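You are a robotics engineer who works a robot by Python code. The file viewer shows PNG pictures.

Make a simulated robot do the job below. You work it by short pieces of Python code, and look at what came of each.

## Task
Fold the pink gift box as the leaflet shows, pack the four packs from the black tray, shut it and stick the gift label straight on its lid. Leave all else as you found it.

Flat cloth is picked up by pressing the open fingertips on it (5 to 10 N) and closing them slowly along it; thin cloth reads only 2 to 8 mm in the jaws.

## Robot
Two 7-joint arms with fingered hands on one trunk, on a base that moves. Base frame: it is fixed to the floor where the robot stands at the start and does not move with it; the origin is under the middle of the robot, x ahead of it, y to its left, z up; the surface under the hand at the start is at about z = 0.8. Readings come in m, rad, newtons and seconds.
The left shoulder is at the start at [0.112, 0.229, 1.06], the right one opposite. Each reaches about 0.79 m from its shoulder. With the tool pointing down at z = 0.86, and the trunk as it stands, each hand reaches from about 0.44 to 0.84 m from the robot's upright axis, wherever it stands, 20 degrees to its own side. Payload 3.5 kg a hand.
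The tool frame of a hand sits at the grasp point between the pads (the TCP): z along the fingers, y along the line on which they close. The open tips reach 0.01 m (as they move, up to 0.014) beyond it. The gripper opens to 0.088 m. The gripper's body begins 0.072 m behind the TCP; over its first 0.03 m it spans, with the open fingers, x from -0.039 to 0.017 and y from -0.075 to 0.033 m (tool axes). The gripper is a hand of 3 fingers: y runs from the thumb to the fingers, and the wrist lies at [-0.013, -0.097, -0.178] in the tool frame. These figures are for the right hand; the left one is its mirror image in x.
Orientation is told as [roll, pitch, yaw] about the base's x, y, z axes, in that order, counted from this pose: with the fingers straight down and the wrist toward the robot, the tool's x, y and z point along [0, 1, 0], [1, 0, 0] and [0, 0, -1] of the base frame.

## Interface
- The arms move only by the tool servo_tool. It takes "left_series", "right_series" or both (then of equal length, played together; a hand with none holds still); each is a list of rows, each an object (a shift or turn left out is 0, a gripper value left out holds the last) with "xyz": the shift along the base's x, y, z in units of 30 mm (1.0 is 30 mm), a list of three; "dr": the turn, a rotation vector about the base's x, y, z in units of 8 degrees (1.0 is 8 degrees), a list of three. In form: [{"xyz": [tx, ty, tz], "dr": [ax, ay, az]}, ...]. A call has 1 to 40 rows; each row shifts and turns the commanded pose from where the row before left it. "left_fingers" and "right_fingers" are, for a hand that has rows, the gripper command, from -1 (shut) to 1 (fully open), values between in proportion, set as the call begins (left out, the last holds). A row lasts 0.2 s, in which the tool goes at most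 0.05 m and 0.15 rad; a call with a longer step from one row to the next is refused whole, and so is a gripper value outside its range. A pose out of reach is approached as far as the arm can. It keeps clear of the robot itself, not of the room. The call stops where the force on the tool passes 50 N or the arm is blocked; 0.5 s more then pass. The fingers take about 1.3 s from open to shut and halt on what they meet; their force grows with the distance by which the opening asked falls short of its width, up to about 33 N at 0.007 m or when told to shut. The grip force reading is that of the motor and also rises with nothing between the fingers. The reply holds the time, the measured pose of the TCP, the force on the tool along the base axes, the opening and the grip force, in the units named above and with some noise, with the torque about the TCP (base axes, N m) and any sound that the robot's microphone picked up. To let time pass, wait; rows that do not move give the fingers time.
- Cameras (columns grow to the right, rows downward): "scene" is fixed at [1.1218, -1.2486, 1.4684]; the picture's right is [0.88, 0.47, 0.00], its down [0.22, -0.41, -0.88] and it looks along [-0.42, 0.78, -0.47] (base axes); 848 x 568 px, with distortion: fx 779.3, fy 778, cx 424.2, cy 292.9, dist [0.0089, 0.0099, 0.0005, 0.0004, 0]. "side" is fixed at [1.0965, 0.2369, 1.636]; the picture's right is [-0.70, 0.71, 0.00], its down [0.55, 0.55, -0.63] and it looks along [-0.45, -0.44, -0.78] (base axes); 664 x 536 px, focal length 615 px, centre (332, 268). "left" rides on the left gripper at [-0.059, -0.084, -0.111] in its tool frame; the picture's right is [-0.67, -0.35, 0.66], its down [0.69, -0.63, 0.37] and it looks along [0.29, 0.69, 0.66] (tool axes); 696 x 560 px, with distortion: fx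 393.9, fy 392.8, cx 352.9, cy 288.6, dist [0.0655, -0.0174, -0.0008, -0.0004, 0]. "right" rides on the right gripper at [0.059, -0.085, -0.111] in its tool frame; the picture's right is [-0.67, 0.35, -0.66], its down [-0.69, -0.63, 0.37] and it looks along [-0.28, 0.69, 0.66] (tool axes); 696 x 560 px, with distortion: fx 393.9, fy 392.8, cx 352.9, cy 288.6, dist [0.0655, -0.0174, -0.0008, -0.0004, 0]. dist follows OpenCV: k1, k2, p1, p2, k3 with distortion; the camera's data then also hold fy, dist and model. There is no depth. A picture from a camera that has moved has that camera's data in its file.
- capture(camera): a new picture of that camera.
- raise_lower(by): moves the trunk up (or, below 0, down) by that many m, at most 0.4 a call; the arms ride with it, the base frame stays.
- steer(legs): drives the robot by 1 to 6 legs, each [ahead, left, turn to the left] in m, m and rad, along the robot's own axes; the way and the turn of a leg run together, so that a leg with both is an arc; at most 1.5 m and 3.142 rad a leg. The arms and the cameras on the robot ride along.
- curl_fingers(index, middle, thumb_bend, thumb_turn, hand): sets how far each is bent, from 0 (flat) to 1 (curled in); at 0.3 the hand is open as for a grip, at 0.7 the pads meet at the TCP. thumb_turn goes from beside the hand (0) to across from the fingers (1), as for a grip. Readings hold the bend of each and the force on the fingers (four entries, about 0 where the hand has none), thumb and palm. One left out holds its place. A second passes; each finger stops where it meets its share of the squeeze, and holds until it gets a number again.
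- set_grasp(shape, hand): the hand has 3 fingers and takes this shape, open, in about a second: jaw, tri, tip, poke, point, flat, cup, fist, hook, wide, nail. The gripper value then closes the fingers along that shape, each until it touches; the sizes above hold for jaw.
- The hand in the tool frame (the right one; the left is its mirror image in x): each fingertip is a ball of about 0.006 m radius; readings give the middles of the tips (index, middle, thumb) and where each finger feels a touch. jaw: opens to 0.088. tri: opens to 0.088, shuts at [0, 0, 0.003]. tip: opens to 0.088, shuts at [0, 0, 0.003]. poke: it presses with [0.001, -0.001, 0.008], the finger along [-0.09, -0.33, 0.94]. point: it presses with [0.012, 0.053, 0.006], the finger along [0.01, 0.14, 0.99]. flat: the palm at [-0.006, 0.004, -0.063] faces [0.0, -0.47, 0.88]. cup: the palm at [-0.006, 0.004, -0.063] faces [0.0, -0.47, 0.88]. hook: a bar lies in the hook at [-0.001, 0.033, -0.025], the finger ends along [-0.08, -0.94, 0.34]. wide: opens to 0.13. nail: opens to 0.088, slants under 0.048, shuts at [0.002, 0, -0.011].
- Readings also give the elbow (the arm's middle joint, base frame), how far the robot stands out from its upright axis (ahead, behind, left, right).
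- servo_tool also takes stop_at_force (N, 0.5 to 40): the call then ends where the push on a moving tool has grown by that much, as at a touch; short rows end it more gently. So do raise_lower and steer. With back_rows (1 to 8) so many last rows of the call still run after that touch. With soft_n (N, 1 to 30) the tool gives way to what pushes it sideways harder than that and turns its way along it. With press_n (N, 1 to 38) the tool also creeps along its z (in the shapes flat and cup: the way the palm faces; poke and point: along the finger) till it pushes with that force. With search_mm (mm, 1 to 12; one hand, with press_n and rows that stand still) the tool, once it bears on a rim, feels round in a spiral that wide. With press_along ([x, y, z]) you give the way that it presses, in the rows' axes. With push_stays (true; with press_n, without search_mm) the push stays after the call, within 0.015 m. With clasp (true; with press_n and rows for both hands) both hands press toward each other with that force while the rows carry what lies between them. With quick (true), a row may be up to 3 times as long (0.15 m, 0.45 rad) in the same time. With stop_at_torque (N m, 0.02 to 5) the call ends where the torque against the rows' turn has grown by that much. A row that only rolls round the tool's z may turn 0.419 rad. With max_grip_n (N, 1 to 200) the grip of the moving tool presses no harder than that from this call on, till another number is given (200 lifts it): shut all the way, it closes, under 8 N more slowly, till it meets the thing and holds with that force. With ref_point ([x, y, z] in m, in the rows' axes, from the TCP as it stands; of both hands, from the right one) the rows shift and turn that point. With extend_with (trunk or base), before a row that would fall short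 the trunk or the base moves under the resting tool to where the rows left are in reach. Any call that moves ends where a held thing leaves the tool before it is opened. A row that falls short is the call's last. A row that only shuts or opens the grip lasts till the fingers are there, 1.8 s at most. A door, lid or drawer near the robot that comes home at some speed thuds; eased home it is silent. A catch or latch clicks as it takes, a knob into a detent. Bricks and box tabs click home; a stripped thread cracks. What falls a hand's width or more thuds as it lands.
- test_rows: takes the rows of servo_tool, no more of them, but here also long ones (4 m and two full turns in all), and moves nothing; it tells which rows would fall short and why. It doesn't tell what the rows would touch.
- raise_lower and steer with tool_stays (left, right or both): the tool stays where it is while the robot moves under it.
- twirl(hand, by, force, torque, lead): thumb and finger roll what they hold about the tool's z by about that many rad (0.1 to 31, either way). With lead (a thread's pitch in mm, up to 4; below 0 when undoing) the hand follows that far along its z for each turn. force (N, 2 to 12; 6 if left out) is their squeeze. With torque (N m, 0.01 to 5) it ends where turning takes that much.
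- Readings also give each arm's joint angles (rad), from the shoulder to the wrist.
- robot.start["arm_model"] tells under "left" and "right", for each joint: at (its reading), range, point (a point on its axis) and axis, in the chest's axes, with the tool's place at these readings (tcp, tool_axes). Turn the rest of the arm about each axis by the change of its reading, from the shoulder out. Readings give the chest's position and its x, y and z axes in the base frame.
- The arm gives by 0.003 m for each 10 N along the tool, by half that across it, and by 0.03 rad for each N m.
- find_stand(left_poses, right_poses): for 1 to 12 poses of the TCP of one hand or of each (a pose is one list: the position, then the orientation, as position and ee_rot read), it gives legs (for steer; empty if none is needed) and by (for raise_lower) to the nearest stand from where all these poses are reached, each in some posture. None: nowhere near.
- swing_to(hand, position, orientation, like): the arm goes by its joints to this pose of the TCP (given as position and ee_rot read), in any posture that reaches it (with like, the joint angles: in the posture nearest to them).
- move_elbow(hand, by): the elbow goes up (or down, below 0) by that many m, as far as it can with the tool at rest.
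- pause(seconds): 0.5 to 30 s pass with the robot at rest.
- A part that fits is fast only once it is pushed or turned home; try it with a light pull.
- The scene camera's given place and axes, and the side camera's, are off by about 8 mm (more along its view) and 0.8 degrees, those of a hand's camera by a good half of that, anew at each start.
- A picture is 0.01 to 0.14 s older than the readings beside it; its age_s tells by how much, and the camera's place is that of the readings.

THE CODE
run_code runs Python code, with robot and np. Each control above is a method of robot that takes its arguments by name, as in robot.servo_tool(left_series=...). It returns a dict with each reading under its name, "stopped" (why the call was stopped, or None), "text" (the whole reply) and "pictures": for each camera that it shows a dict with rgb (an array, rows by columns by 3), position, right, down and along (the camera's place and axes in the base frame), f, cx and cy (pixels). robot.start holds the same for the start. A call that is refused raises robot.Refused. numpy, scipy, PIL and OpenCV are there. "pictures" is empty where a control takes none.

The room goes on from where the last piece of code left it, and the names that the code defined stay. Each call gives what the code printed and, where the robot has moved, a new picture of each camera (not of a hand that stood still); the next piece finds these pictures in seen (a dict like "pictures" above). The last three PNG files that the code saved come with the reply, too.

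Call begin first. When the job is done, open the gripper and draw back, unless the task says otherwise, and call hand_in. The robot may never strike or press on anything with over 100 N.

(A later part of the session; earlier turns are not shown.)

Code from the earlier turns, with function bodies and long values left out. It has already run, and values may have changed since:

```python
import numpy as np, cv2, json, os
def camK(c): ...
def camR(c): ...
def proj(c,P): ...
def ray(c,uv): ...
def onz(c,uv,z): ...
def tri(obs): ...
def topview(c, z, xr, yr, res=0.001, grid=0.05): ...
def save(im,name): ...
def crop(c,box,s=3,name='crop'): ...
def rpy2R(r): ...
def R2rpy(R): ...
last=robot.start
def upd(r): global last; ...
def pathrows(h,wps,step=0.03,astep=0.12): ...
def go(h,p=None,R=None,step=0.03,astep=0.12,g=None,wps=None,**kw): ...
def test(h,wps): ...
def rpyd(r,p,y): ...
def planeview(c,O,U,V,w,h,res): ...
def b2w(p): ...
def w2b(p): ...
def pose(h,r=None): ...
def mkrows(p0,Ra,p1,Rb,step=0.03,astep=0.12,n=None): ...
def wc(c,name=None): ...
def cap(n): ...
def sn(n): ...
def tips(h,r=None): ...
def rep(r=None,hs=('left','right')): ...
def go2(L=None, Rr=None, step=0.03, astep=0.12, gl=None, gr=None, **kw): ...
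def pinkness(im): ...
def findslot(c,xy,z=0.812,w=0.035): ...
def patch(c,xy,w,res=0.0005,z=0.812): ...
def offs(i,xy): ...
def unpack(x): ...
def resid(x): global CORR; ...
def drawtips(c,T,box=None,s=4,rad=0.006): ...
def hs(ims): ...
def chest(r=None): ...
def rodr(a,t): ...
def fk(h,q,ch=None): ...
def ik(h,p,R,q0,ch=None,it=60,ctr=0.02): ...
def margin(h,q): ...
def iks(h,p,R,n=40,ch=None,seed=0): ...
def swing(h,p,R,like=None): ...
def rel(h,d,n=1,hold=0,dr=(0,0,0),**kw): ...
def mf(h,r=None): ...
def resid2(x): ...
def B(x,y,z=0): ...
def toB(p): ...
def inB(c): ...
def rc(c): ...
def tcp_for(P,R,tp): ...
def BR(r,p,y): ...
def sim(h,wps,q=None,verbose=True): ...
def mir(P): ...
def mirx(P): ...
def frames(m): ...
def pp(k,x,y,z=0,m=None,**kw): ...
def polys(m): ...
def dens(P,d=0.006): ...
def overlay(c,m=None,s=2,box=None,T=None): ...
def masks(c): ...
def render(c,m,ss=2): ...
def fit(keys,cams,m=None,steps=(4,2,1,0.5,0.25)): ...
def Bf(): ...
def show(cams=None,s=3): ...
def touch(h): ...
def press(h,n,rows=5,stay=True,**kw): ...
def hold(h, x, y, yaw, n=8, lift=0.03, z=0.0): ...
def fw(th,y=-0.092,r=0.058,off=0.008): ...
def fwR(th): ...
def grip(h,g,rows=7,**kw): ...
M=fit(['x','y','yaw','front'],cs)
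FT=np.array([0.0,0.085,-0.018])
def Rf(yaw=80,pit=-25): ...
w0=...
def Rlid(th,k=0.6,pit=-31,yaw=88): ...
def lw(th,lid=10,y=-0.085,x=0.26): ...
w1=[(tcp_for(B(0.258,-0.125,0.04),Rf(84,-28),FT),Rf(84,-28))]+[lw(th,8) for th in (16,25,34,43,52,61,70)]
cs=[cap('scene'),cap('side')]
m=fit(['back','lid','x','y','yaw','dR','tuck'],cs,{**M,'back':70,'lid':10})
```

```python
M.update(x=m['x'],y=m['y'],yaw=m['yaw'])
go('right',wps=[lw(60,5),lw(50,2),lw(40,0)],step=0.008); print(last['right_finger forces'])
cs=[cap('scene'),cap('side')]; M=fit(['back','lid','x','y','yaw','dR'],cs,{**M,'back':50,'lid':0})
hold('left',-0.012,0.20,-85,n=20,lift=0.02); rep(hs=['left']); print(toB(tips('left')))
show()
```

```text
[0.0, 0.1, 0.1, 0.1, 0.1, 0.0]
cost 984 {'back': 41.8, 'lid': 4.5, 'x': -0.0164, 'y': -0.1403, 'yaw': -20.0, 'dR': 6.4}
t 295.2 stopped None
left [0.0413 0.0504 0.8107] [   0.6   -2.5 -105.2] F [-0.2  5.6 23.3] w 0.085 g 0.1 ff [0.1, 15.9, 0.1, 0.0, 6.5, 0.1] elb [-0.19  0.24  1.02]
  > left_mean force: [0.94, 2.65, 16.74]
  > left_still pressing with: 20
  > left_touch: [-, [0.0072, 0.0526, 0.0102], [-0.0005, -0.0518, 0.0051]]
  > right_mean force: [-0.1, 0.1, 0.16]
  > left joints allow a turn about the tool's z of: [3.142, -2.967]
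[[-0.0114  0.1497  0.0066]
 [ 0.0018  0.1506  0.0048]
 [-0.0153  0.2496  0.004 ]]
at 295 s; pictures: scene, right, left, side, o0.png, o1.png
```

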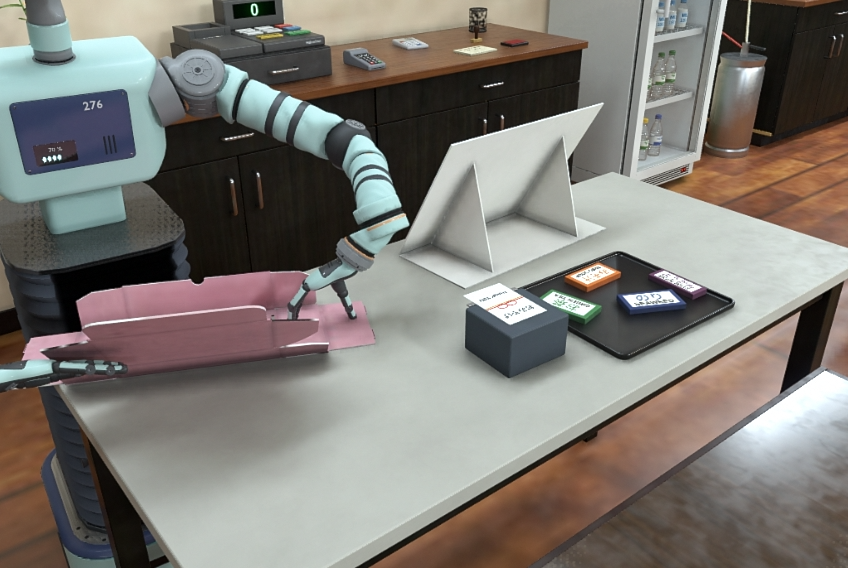

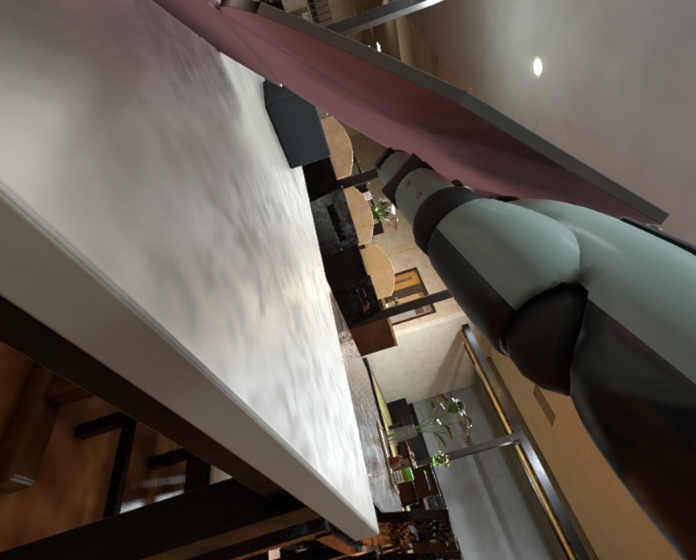

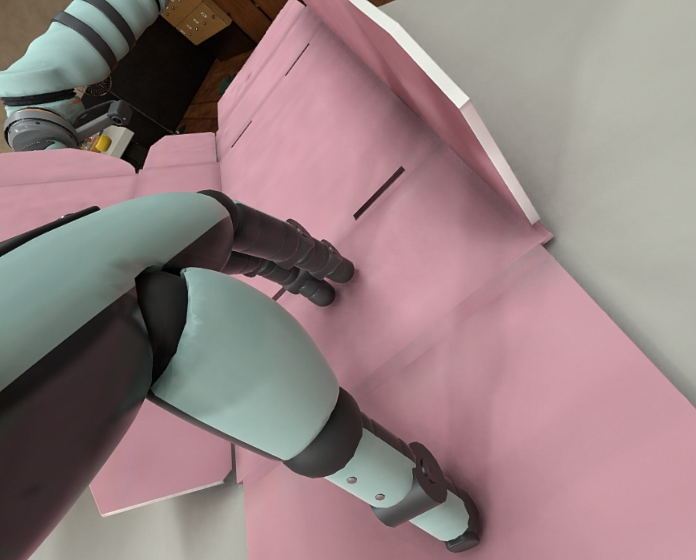

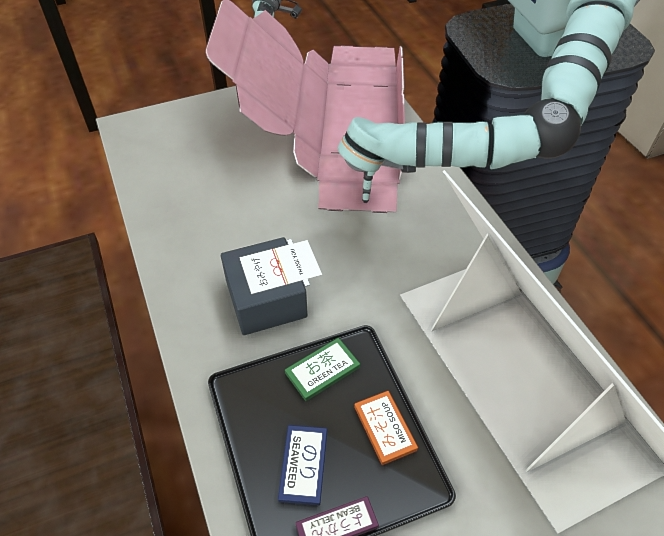

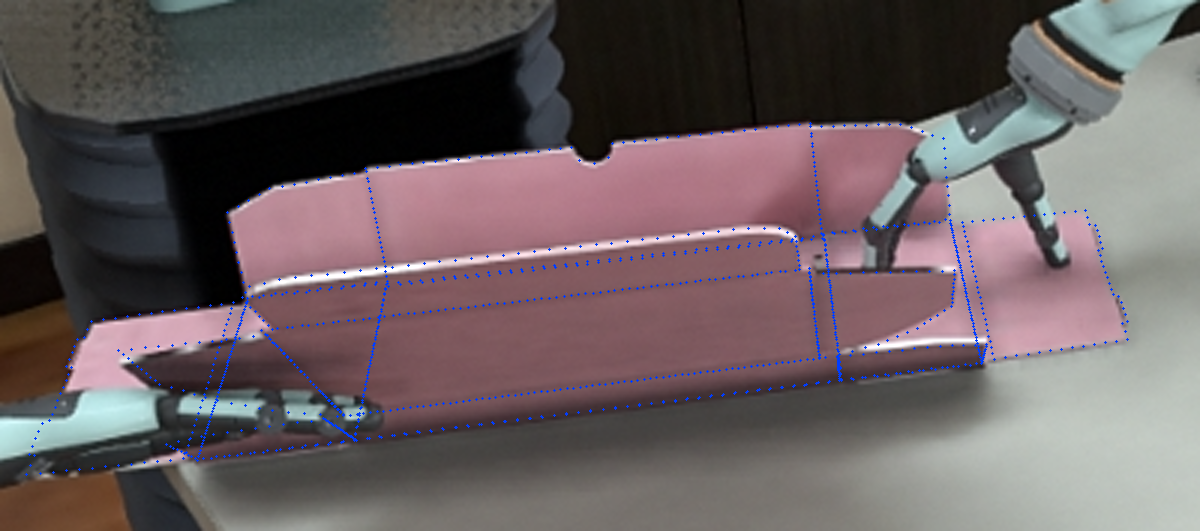

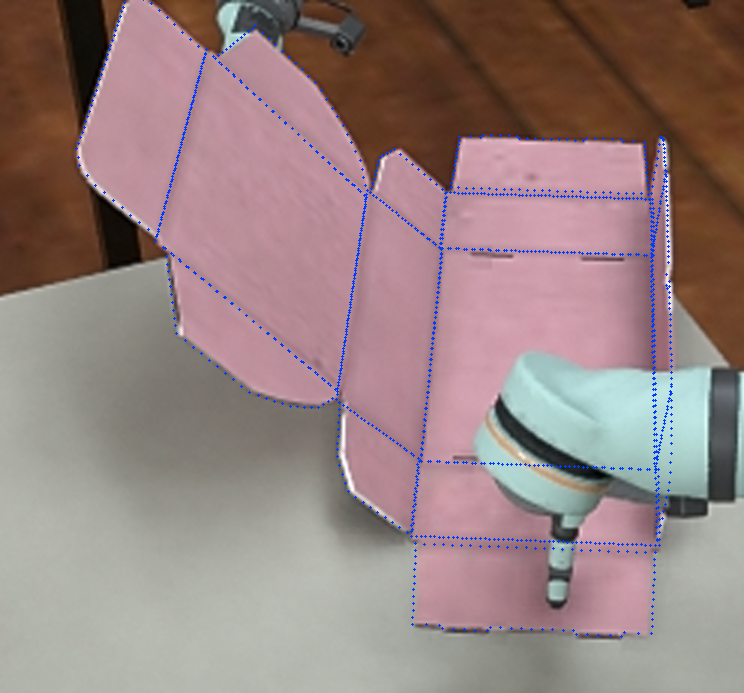

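```python
def Rlid(th,k=0.6,pit=-31,yaw=92): return Bf()[1]@rodr((0,-1,0),np.radians(k*th))@rpyd(0,pit,yaw)
def lw(th,lid=10,y=-0.06,x=0.275): return (tcp_for(pp('lid',x,y,-0.024,back=th,lid=lid),Rlid(th),FT),Rlid(th))
w1=[lw(45,4),lw(55,7)]+[lw(th,9) for th in (65,75,85,95,105,115,125,130)]
sim('right',w1); test('right',w1); rep()
```

```text
[ 0.85  0.61 -0.36  1.26  1.98 -1.03 -1.23] e0.000 elb [-0.18 -0.58  0.95] wr [ 0.1  -0.5   0.98]
[ 0.79  0.68 -0.38  1.49  1.85 -0.95 -1.13] e0.000 elb [-0.19 -0.6   0.95] wr [ 0.06 -0.49  1.01]
[ 0.74  0.73 -0.38  1.7   1.69 -0.88 -1.04] e0.000 elb [-0.21 -0.61  0.95] wr [ 0.03 -0.47  1.03]
[ 0.68  0.75 -0.37  1.87  1.53 -0.84 -0.95] e0.000 elb [-0.22 -0.62  0.94] wr [-0.01 -0.46  1.04]
[ 0.62  0.75 -0.36  2.02  1.35 -0.83 -0.88] e0.000 elb [-0.24 -0.63  0.93] wr [-0.04 -0.45  1.04]
[ 0.54  0.72 -0.36  2.16  1.18 -0.85 -0.83] e0.000 elb [-0.26 -0.62  0.92] wr [-0.08 -0.43  1.04]
[ 0.46  0.67 -0.37  2.28  1.03 -0.87 -0.84] e0.000 elb [-0.28 -0.62  0.9 ] wr [-0.11 -0.42  1.03]
[ 0.36  0.61 -0.4   2.37  0.87 -0.86 -0.89] e0.000 elb [-0.31 -0.61  0.88] wr [-0.15 -0.41  1.02]
[ 0.26  0.57 -0.46  2.43  0.71 -0.81 -1.  ] e0.000 elb [-0.34 -0.6   0.86] wr [-0.18 -0.4   1.  ]
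[ 0.2   0.55 -0.5   2.45  0.63 -0.76 -1.07] e0.000 elb [-0.36 -0.59  0.86] wr [-0.19 -0.39  0.99]
every row is in reach
right fingertips at the last pose, as now bent (base frame): [[0.207, -0.486, 0.946], [0.217, -0.485, 0.964], [0.174, -0.51, 0.924]]
t 295.2 stopped None
left [0.0413 0.0504 0.8107] [   0.6   -2.5 -105.2] F [-0.2  5.6 23.3] w 0.085 g 0.1 ff [0.1, 15.9, 0.1, 0.0, 6.5, 0.1] elb [-0.19  0.24  1.02]
right [ 0.1672 -0.3628  0.8534] [-27.9 -29.2  82.4] F [ 0.3 -0.1 -0.5] w 0.0001 g 0.0 ff [0.1, 0.0, 0.1, 0.0, 0.0, 0.0] elb [-0.2  -0.59  0.93]
  > left_mean force: [0.94, 2.65, 16.74]
  > left_still pressing with: 20
  > left_touch: [-, [0.0072, 0.0526, 0.0102], [-0.0005, -0.0518, 0.0051]]
  > right_mean force: [-0.1, 0.1, 0.16]
  > left joints allow a turn about the tool's z of: [3.142, -2.967]
at 295 s; pictures: scene, side
```

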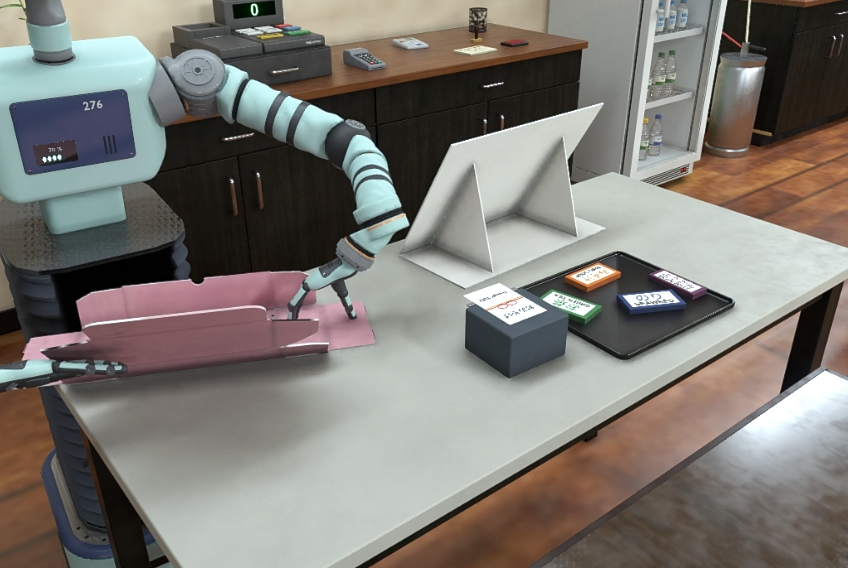

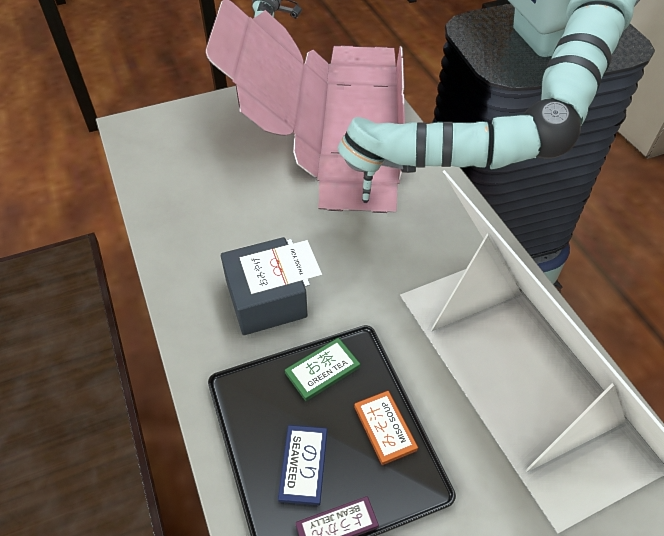

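```python
go('right',wps=w1[:6]+[lw(112,9)],step=0.008); rep()
cs=[cap('scene'),cap('side')]; m=fit(['back','lid','x','y','yaw','dR','tuck'],cs,{**M,'back':112,'lid':10})
for i,c in enumerate(cs): save(overlay(c,m,2.5),'o%d'%i)
```

```text
t 303.3 stopped None
left [0.0414 0.0506 0.8107] [   0.5   -1.9 -105.6] F [-0.4  4.3 20.6] w 0.0774 g 0.0 ff [0.0, 11.6, 0.0, 0.0, 8.5, 0.0] elb [-0.19  0.24  1.02]
right [ 0.0044 -0.279   0.9652] [-69.4 -10.   99.7] F [1.  0.1 0.8] w 0.0001 g 0.1 ff [0.0, 0.1, 0.0, 0.1, 1.0, 0.1] elb [-0.29 -0.61  0.88]
  > left_still pressing with: 20
  > left_touch: [-, [0.0073, 0.0529, 0.0086], [-0.0031, -0.0562, 0.0069]]
  > right_touch: [-, -, [0.0409, 0.0538, -0.0413]]
  > right joints allow a turn about the tool's z of: [1.047, -3.84]
cost 970 {'back': 113.5, 'lid': 10.0, 'x': -0.0169, 'y': -0.1403, 'yaw': -20.1, 'dR': 3.8, 'tuck': 2.2}
at 304 s; pictures: scene, right, left, side, o0.png, o1.png
```

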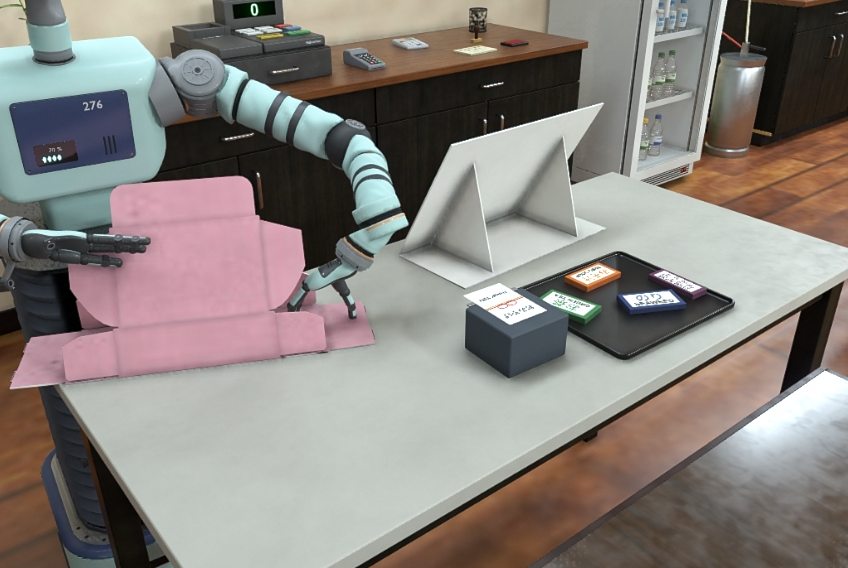

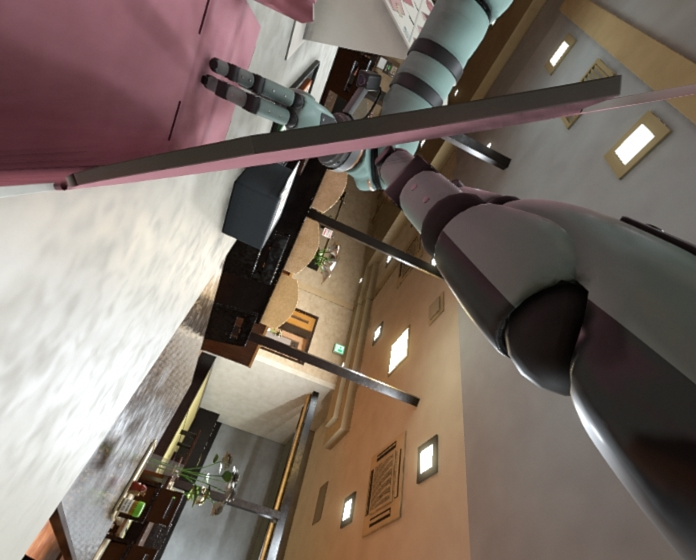

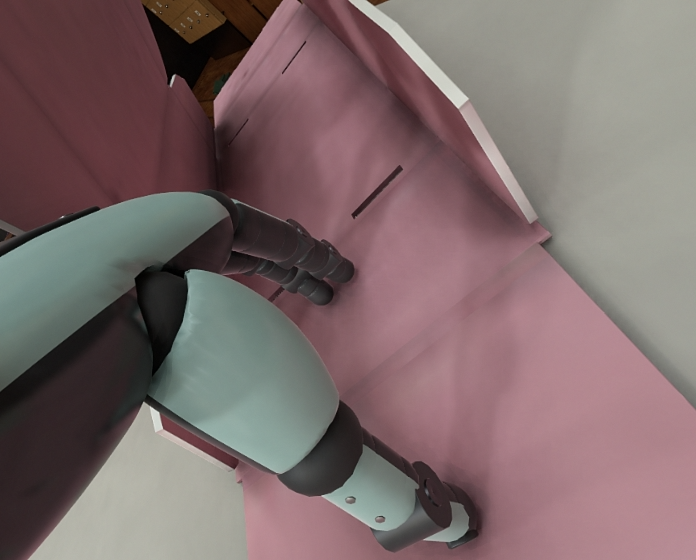

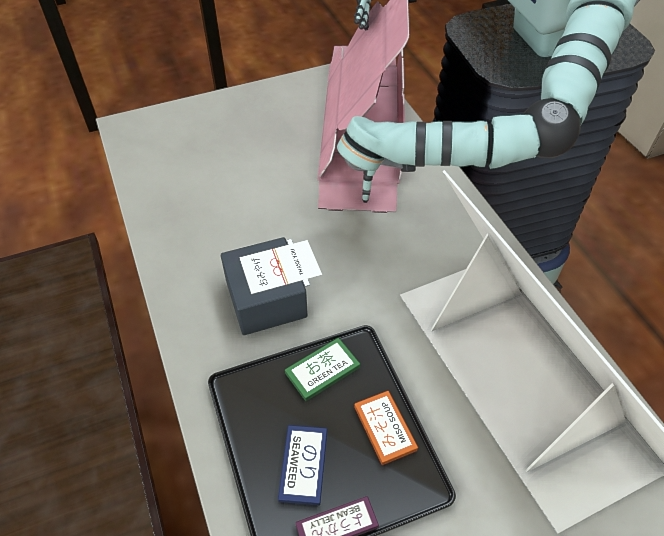

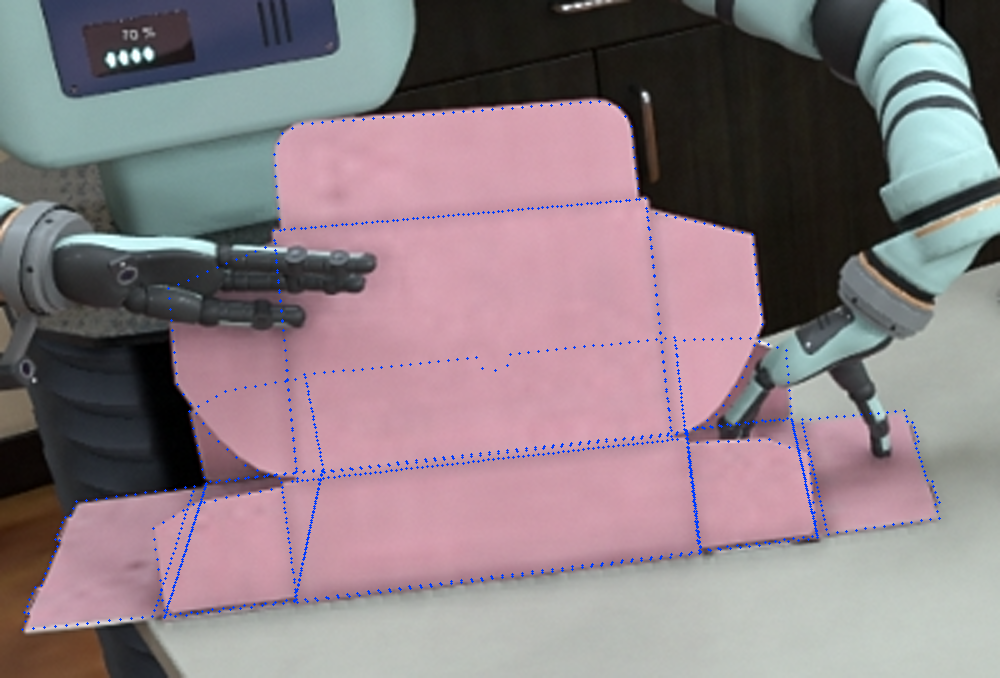

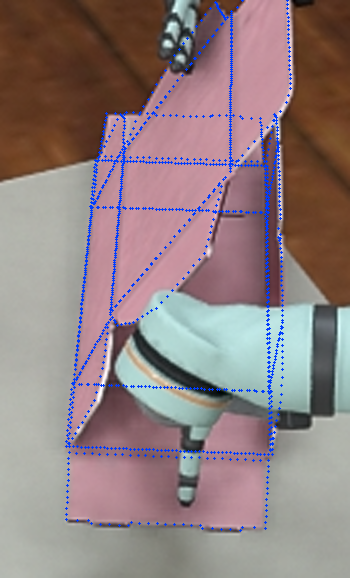

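```python
go('right',wps=[lw(117,9),lw(122,9)],step=0.006); rep(hs=['right'])
cs=[cap('scene'),cap('side')]; m=fit(['back','lid'],cs,{**m,'back':123})
go('right',wps=[lw(112,6),lw(100,4),lw(88,2),lw(76,0)],step=0.008); print(last['right_finger forces'])
cs=[cap('scene'),cap('side'),cap('right')]; M=fit(['back','lid','x','y','yaw','dR','tuck','front'],cs,{**m,'back':90,'lid':3}); show(cs[:2],2.5)
```

```text
t 307.4 stopped None
right [-0.0234 -0.2698  0.9562] [-74.6  -6.8  99.9] F [0.9 0.  1.3] w 0.0001 g 0.0 ff [0.0, 0.0, 0.0, 0.0, 1.1, 0.0] elb [-0.33 -0.6   0.87]
  > left_still pressing with: 20
  > left_touch: [-, [0.007, 0.0532, 0.0091], [-0.0033, -0.056, 0.0067]]
  > right_touch: [-, -, [0.0417, 0.0519, -0.0414]]
  > right joints allow a turn about the tool's z of: [1.222, -3.491]
cost 911 {'back': 125.6, 'lid': 7.8}
[0.0, 0.1, 0.0, 0.1, 0.0, 0.1]
cost 1195 {'back': 96.0, 'lid': 3.0, 'x': -0.0169, 'y': -0.1398, 'yaw': -20.1, 'dR': -0.8, 'tuck': -2.2, 'front': 84.8}
at 315 s; pictures: scene, right, side, o0.png, o1.png
```

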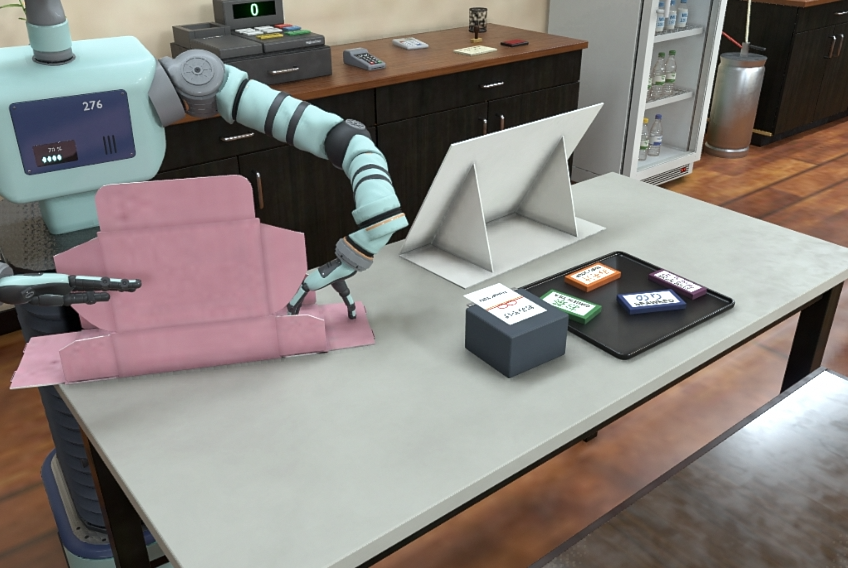

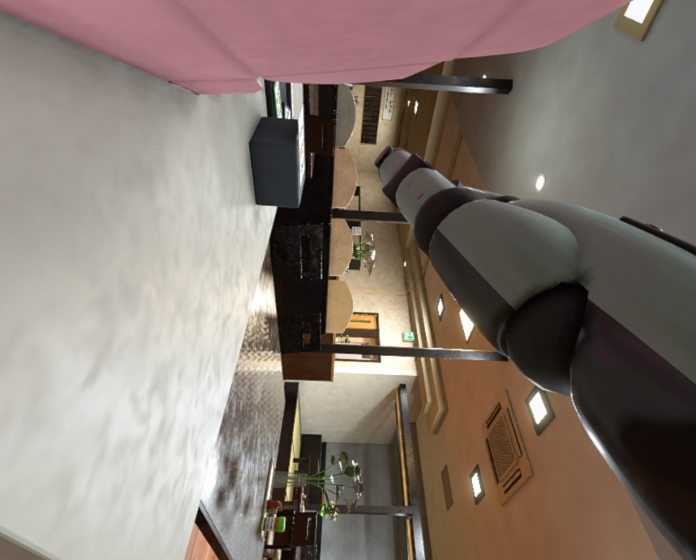

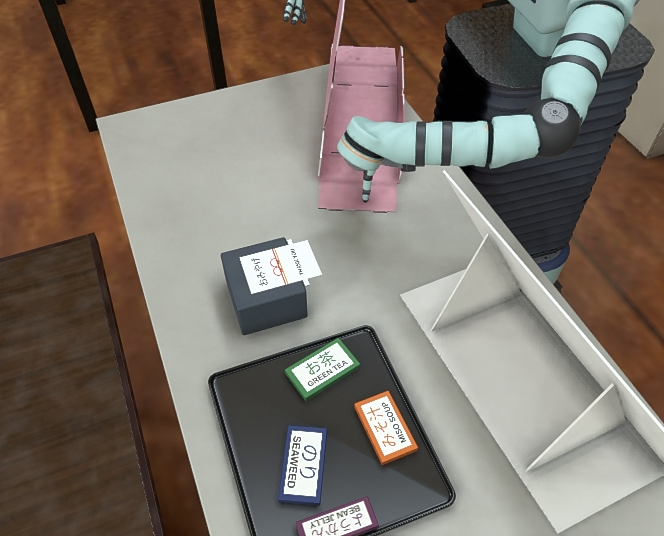

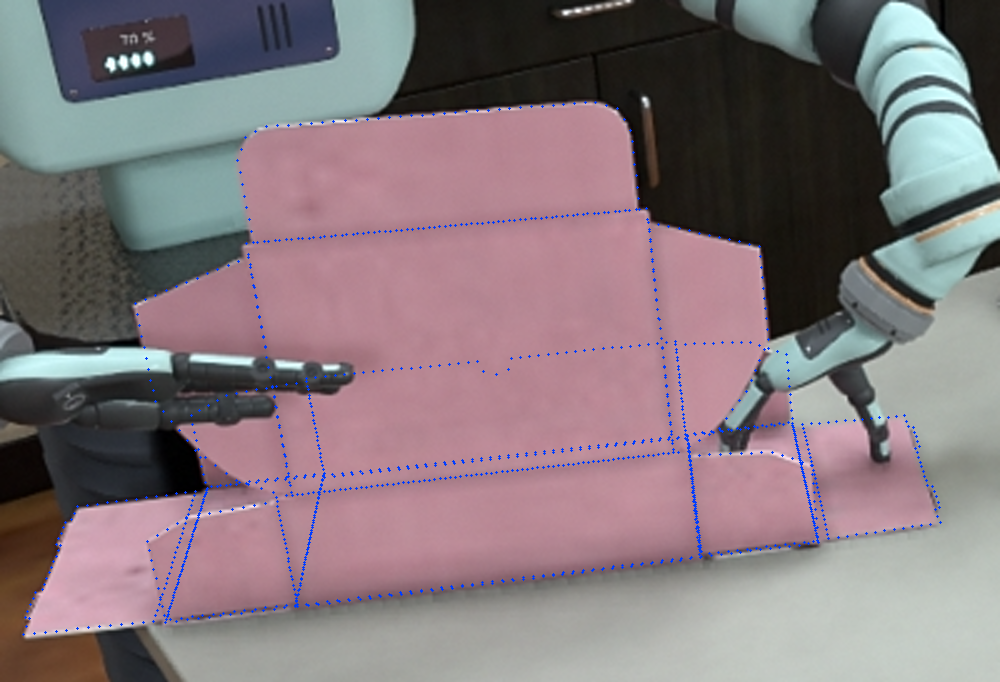

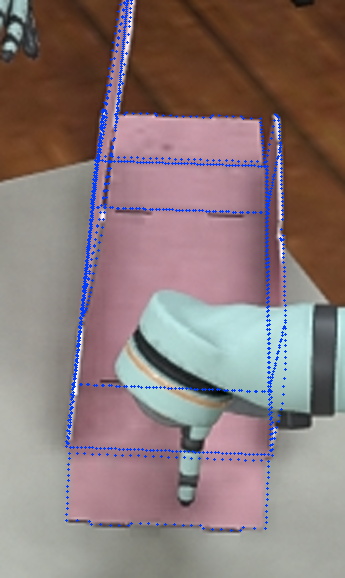

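```python
rel('left',(0,0,0.02),2)
go('left',wps=[(B(-0.02,0.21,0.12),None),(B(-0.05,0.22,0.20),BR(0,0,-60))])
go('right',wps=[(tcp_for(B(0.14,-0.24,0.18),Rlid(60),FT),Rlid(60)),(B(0.0,-0.31,0.18),BR(0,-10,70))])
upd(robot.set_grasp(shape='point',hand='right'))
def rpose():
    x,y,h=last['robot x, y, heading']; return b2w([x,y,0])[:2], np.degrees(h)+28.5
def drive(p,head,**kw):
    p0,h0=rpose(); d=np.array(p[:2])-p0; c,s=np.cos(np.radians(h0)),np.sin(np.radians(h0))
    legs=[[c*d[0]+s*d[1],-s*d[0]+c*d[1],0]]
    if abs(head-h0)>0.3: legs.append([0,0,np.radians(head-h0)])
    upd(robot.steer(legs=legs,**kw)); print('robot',rpose(),last['stopped'])
rep(); print(rpose(),B(-0.5,0))
p0,h0=rpose()
for h in('left','right'):
    d=pose(h)[0][:2]-p0; print(h,'robot frame',d)
```

```text
t 325.2 stopped None
left [0.014  0.0843 1.0042] [  0.2   0.2 -80.4] F [-0.2 -0.5  0.2] w 0.0854 g 0.1 ff [0.0, 0.0, 0.0, 0.1, 0.0, 0.0] elb [-0.25  0.3   1.15]
right [-0.1234 -0.4282  0.9835] [  0.1 -10.1  49.8] F [-0.6  0.9  0.3] w 0.0001 g 0.0 ff [0.0, 0.1, 0.0, 0.0, 0.0, 0.0] elb [-0.39 -0.74  1.21]
(array([-0.4619, -0.2077]), np.float64(-0.14788975654116143)) [-0.4864  0.032   0.804 ]
left robot frame [0.4759 0.2919]
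right robot frame [ 0.3384 -0.2205]
at 325 s; pictures: scene, right, left, side
```

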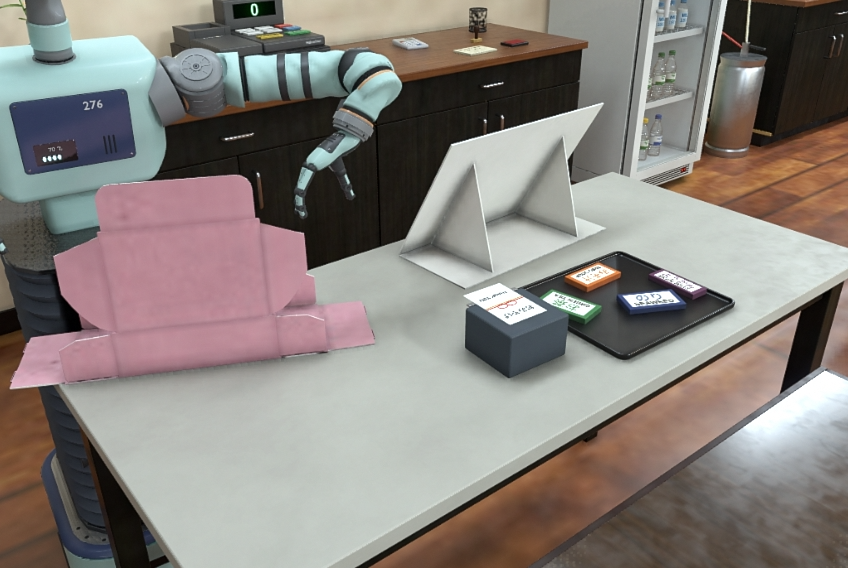

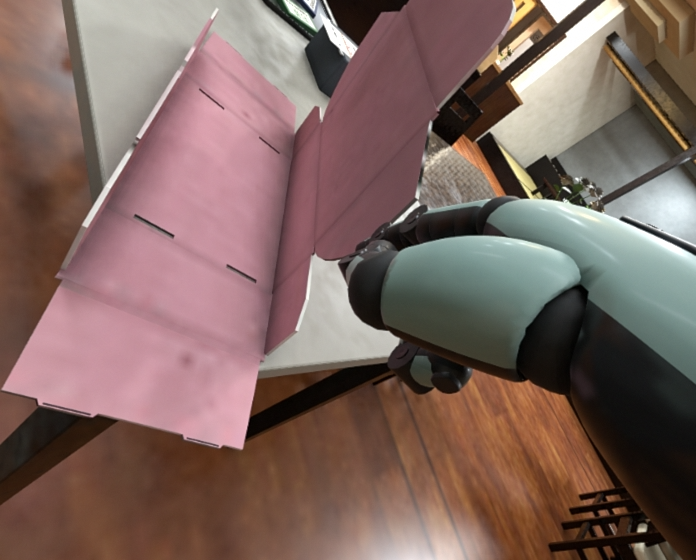

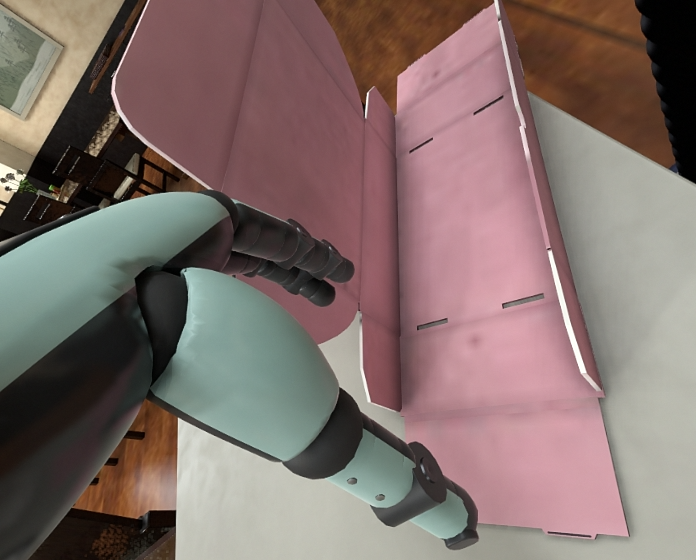

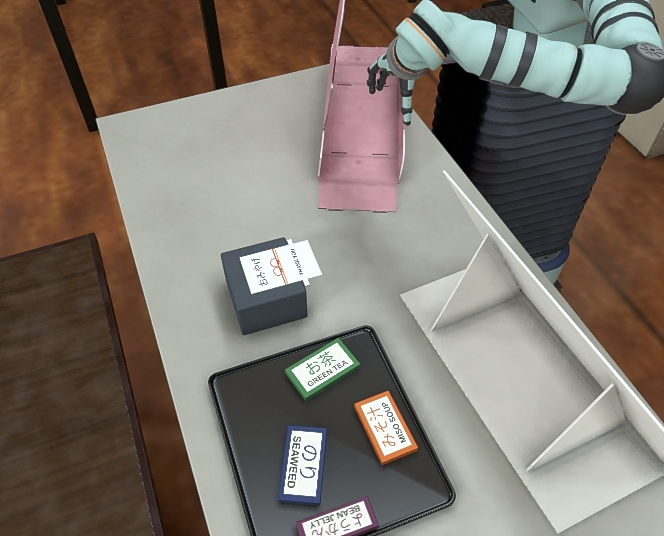

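```python
go('left',(-0.08,0.04,1.05),rpyd(0,0,-60))
def drive(p,head,**kw):
    p0,h0=rpose(); d=np.array(p[:2])-p0; t=np.radians(head-h0); a=np.radians(h0)+t/2; c,s=np.cos(a),np.sin(a); k=1/np.sinc(t/2/np.pi)
    upd(robot.steer(legs=[[k*(c*d[0]+s*d[1]),k*(-s*d[0]+c*d[1]),t]],**kw)); print('robot',rpose(),last['stopped'])
drive(B(-0.5,-0.02),-20); rep()
cs=[cap('scene'),cap('side'),cap('right'),cap('left')]; M=fit(['back','lid','x','y','yaw','front'],cs); show(cs[2:])
print(last['right_fingertips'],last['left_joint angles'],last['right_joint angles'])
```

```text
robot (array([-0.4917,  0.0105]), np.float64(-19.914933688554562)) None
t 328.9 stopped None
left [-0.0483  0.1193  1.0503] [ -0.4  -0.1 -79.6] F [ 0.5 -0.5  0.6] w 0.0854 g 0.1 ff [0.1, 0.0, 0.0, 0.0, 0.1, 0.0] elb [-0.2   0.47  1.22]
right [-0.2491 -0.3073  0.9842] [  0.  -10.1  29.8] F [0.6 0.3 0. ] w 0.0806 g 0.0 ff [0.1, 0.1, 0.0, 0.1, 0.0, 0.0] elb [-0.6  -0.51  1.22]
cost 1548 {'back': 96.0, 'lid': 3.4, 'x': -0.0164, 'y': -0.1408, 'yaw': -20.2, 'front': 84.8}
[[0.0126, 0.0515, 0.0007], [-0.0075, -0.0064, -0.0478], [0.0145, 0.0259, -0.0229]] [0.958, 1.874, -0.55, 2.262, 2.452, -1.1, -0.042] [-0.937, 1.826, 1.035, 2.517, 1.735, -0.572, 0.274]
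at 329 s; pictures: scene, right, left, side, o0.png, o1.png
```

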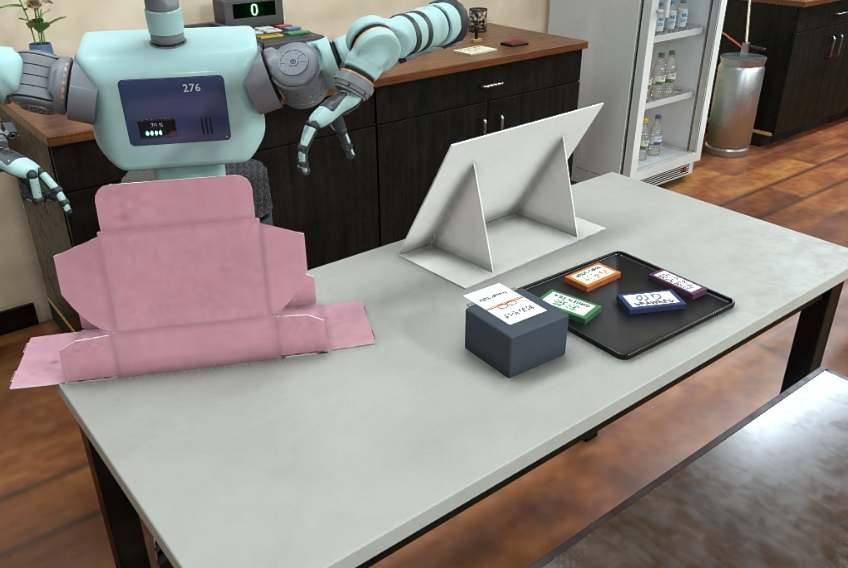

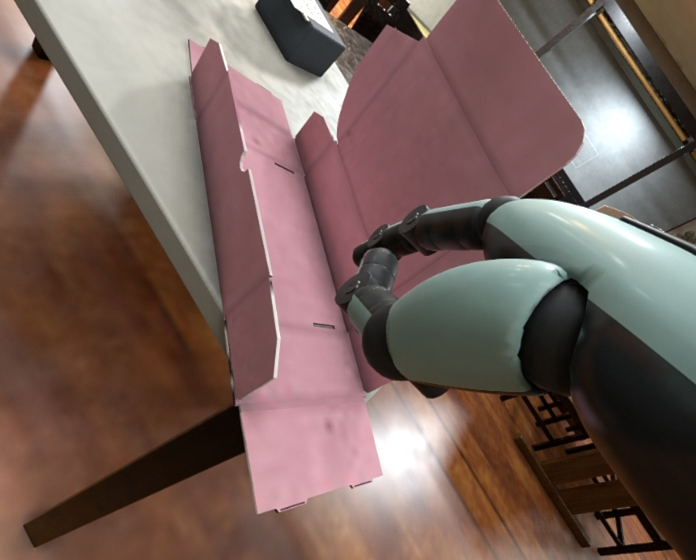

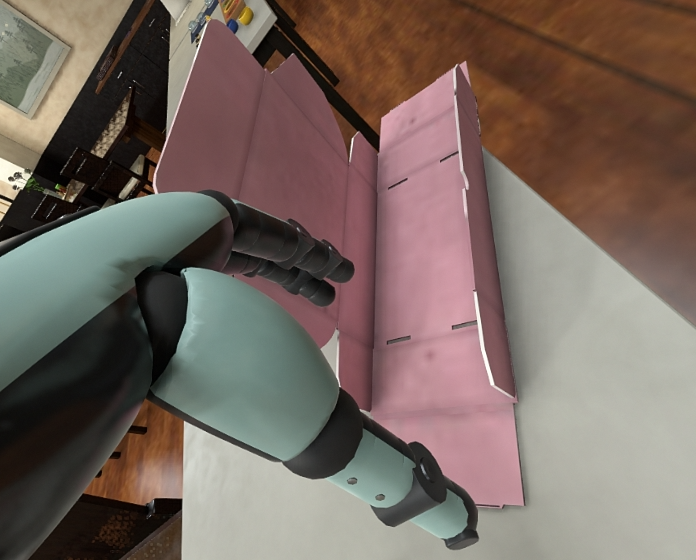

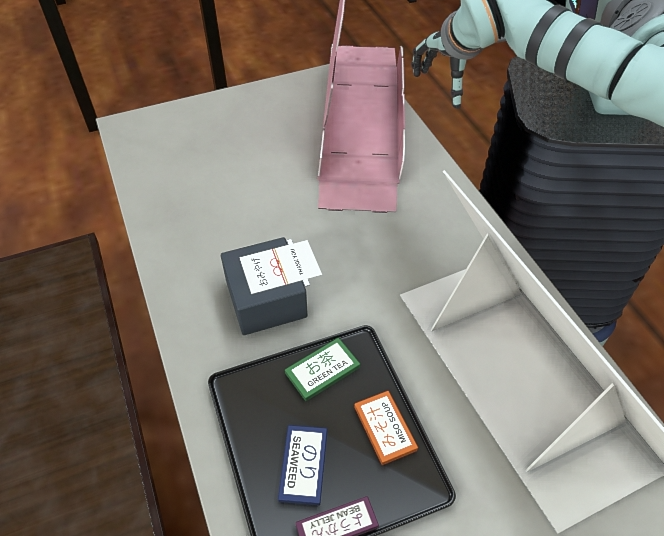

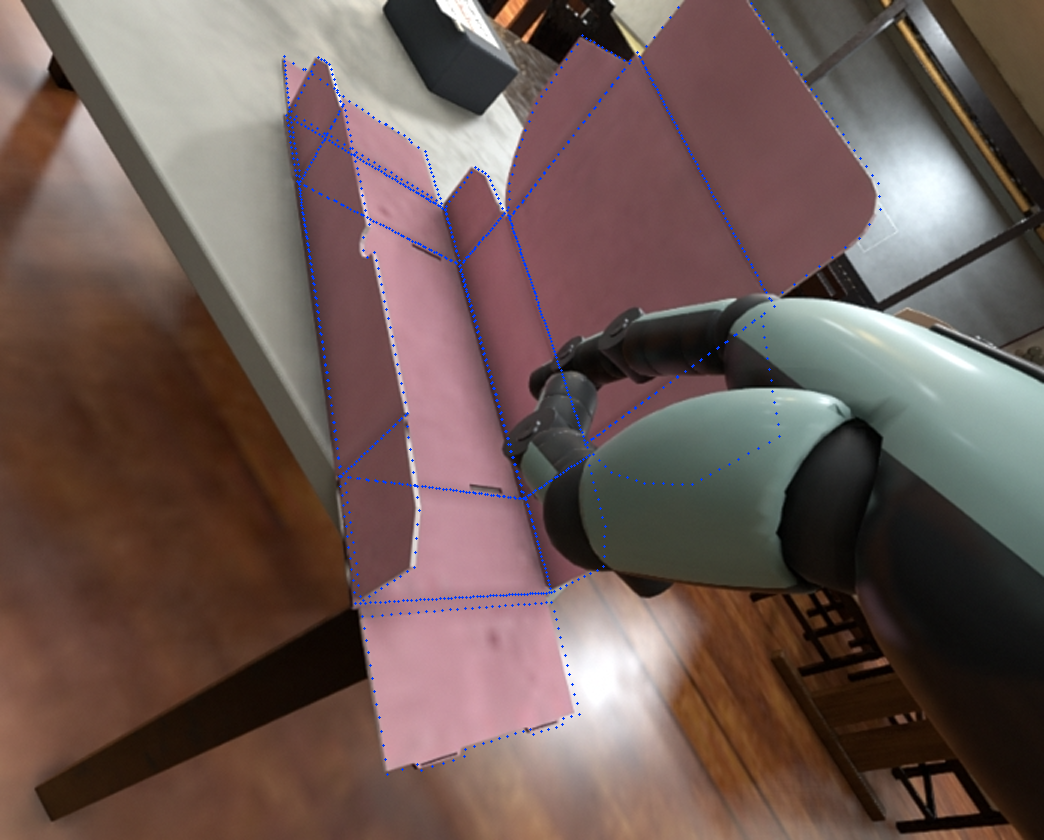

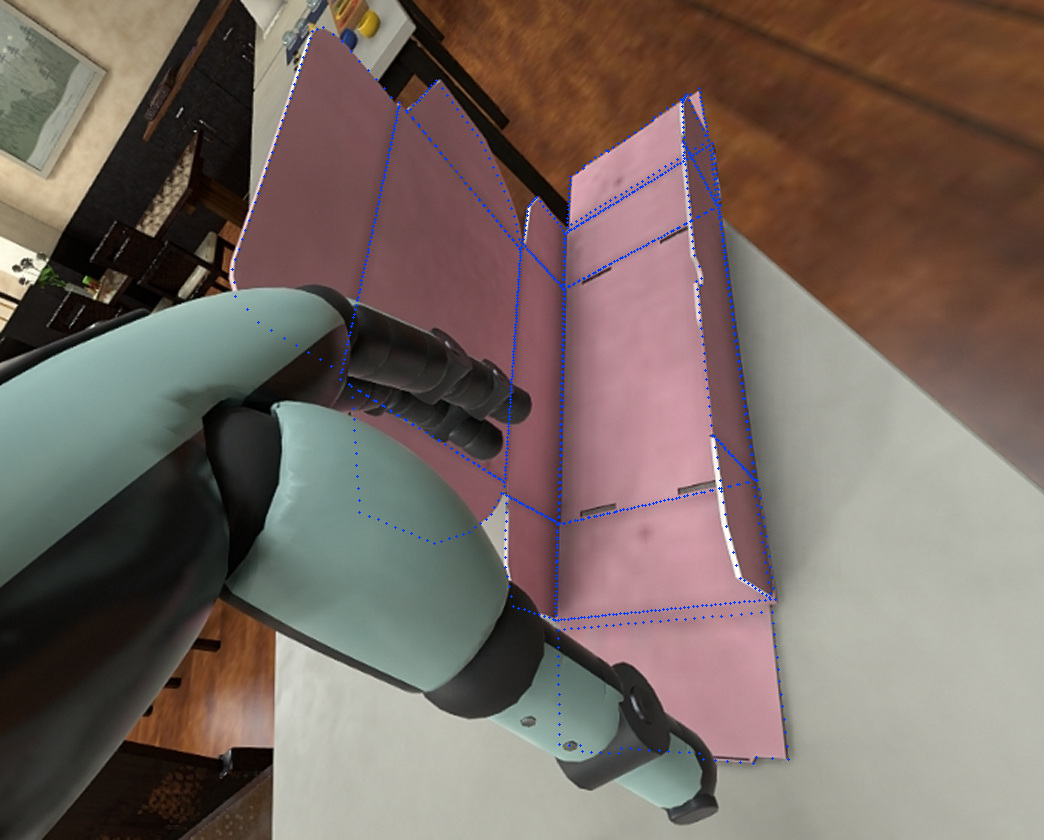

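```python
hold('left',-0.012,0.20,-85,n=18,lift=0.0); rep(hs=['left'])
PT={'right':np.array([0.0125,0.0525,0.0]),'left':np.array([-0.0125,0.0525,0.0])}
def earwp(h,fb,th,hgt=0.032,r=0.058,off=0.008,pit=-25,yaw=None,m=None):
    s=1 if h=='left' else -1; k='e'+fb+('L' if s>0 else 'R')
    if yaw is None: yaw=np.interp(th,[0,90,130],[108,95,92] if fb=='B' else [60,75,85])
    R=BR(0,pit,-s*yaw)
    P=pp(k,(0.081+hgt)*(1 if fb=='B' else -1),s*(0.121+r),-off,m=m,**{k:th})
    return (tcp_for(P,R,PT[h]),R)
R1=BR(0,-20,90)
w0=[(tcp_for(B(0.0,-0.26,0.15),R1,PT['right']),R1),(tcp_for(B(0.105,-0.235,0.07),BR(0,-25,105),PT['right']),BR(0,-25,105)),earwp('right','B',-12)]
w1=[earwp('right','B',t) for t in range(0,131,13)]
sim('right',w0+w1[::3]); test('right',w0+w1[::2])
```

```text
t 334.6 stopped None
left [0.0426 0.0532 0.81  ] [   0.3   -2.2 -105.1] F [-1.1  2.4 17.6] w 0.0849 g 0.0 ff [0.1, 11.0, 0.1, 0.0, 6.9, 0.1] elb [-0.11  0.37  1.01]
  > left_mean force: [1.12, 2.61, 15.53]
  > left_still pressing with: 18
  > left_touch: [-, [0.008, 0.0516, 0.009], [-0.0007, -0.0518, 0.0046]]
  > right_mean force: [-0.13, 0.14, -0.15]
  > left joints allow a turn about the tool's z of: [3.665, -2.443]
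[-1.12  2.4   1.37  1.25  2.83 -1.36 -1.34] e0.270 elb [-0.44 -0.49  1.25] wr [-0.15 -0.53  1.27]
[-1.12  2.54  1.7   0.79  2.83 -1.72 -1.36] e0.465 elb [-0.4  -0.47  1.26] wr [-0.16 -0.57  1.37]
[-1.12  2.54  1.57  0.89  2.83 -1.55 -1.45] e0.483 elb [-0.4  -0.47  1.26] wr [-0.14 -0.55  1.34]
[-1.12  2.54  1.54  0.92  2.83 -1.54 -1.47] e0.473 elb [-0.4  -0.47  1.26] wr [-0.14 -0.55  1.33]
[-1.12  2.54  1.43  1.12  2.83 -1.3  -1.56] e0.429 elb [-0.4  -0.47  1.25] wr [-0.12 -0.51  1.29]
[-1.12  2.54  1.38  1.34  2.83 -1.02 -1.64] e0.404 elb [-0.4  -0.47  1.25] wr [-0.11 -0.46  1.25]
[-1.12  2.54  1.39  1.47  2.83 -0.81 -1.67] e0.403 elb [-0.4  -0.47  1.25] wr [-0.12 -0.42  1.24]
right hand would fall short: row 3, 4, 5, 6, 7, 8, 9, 10 (row 3: joint 1, 5 at its end (1 is at the shoulder); short by 0.013 m and 0.052 rad; another posture of the arm reaches the last pose; with extend_with the robot looks for a place from which the rows are in reach)
right fingertips at the last pose, as now bent (base frame): [[0.235, -0.556, 0.831], [0.196, -0.621, 0.85], [0.209, -0.577, 0.841]]
at 335 s; pictures: scene, left, side
```

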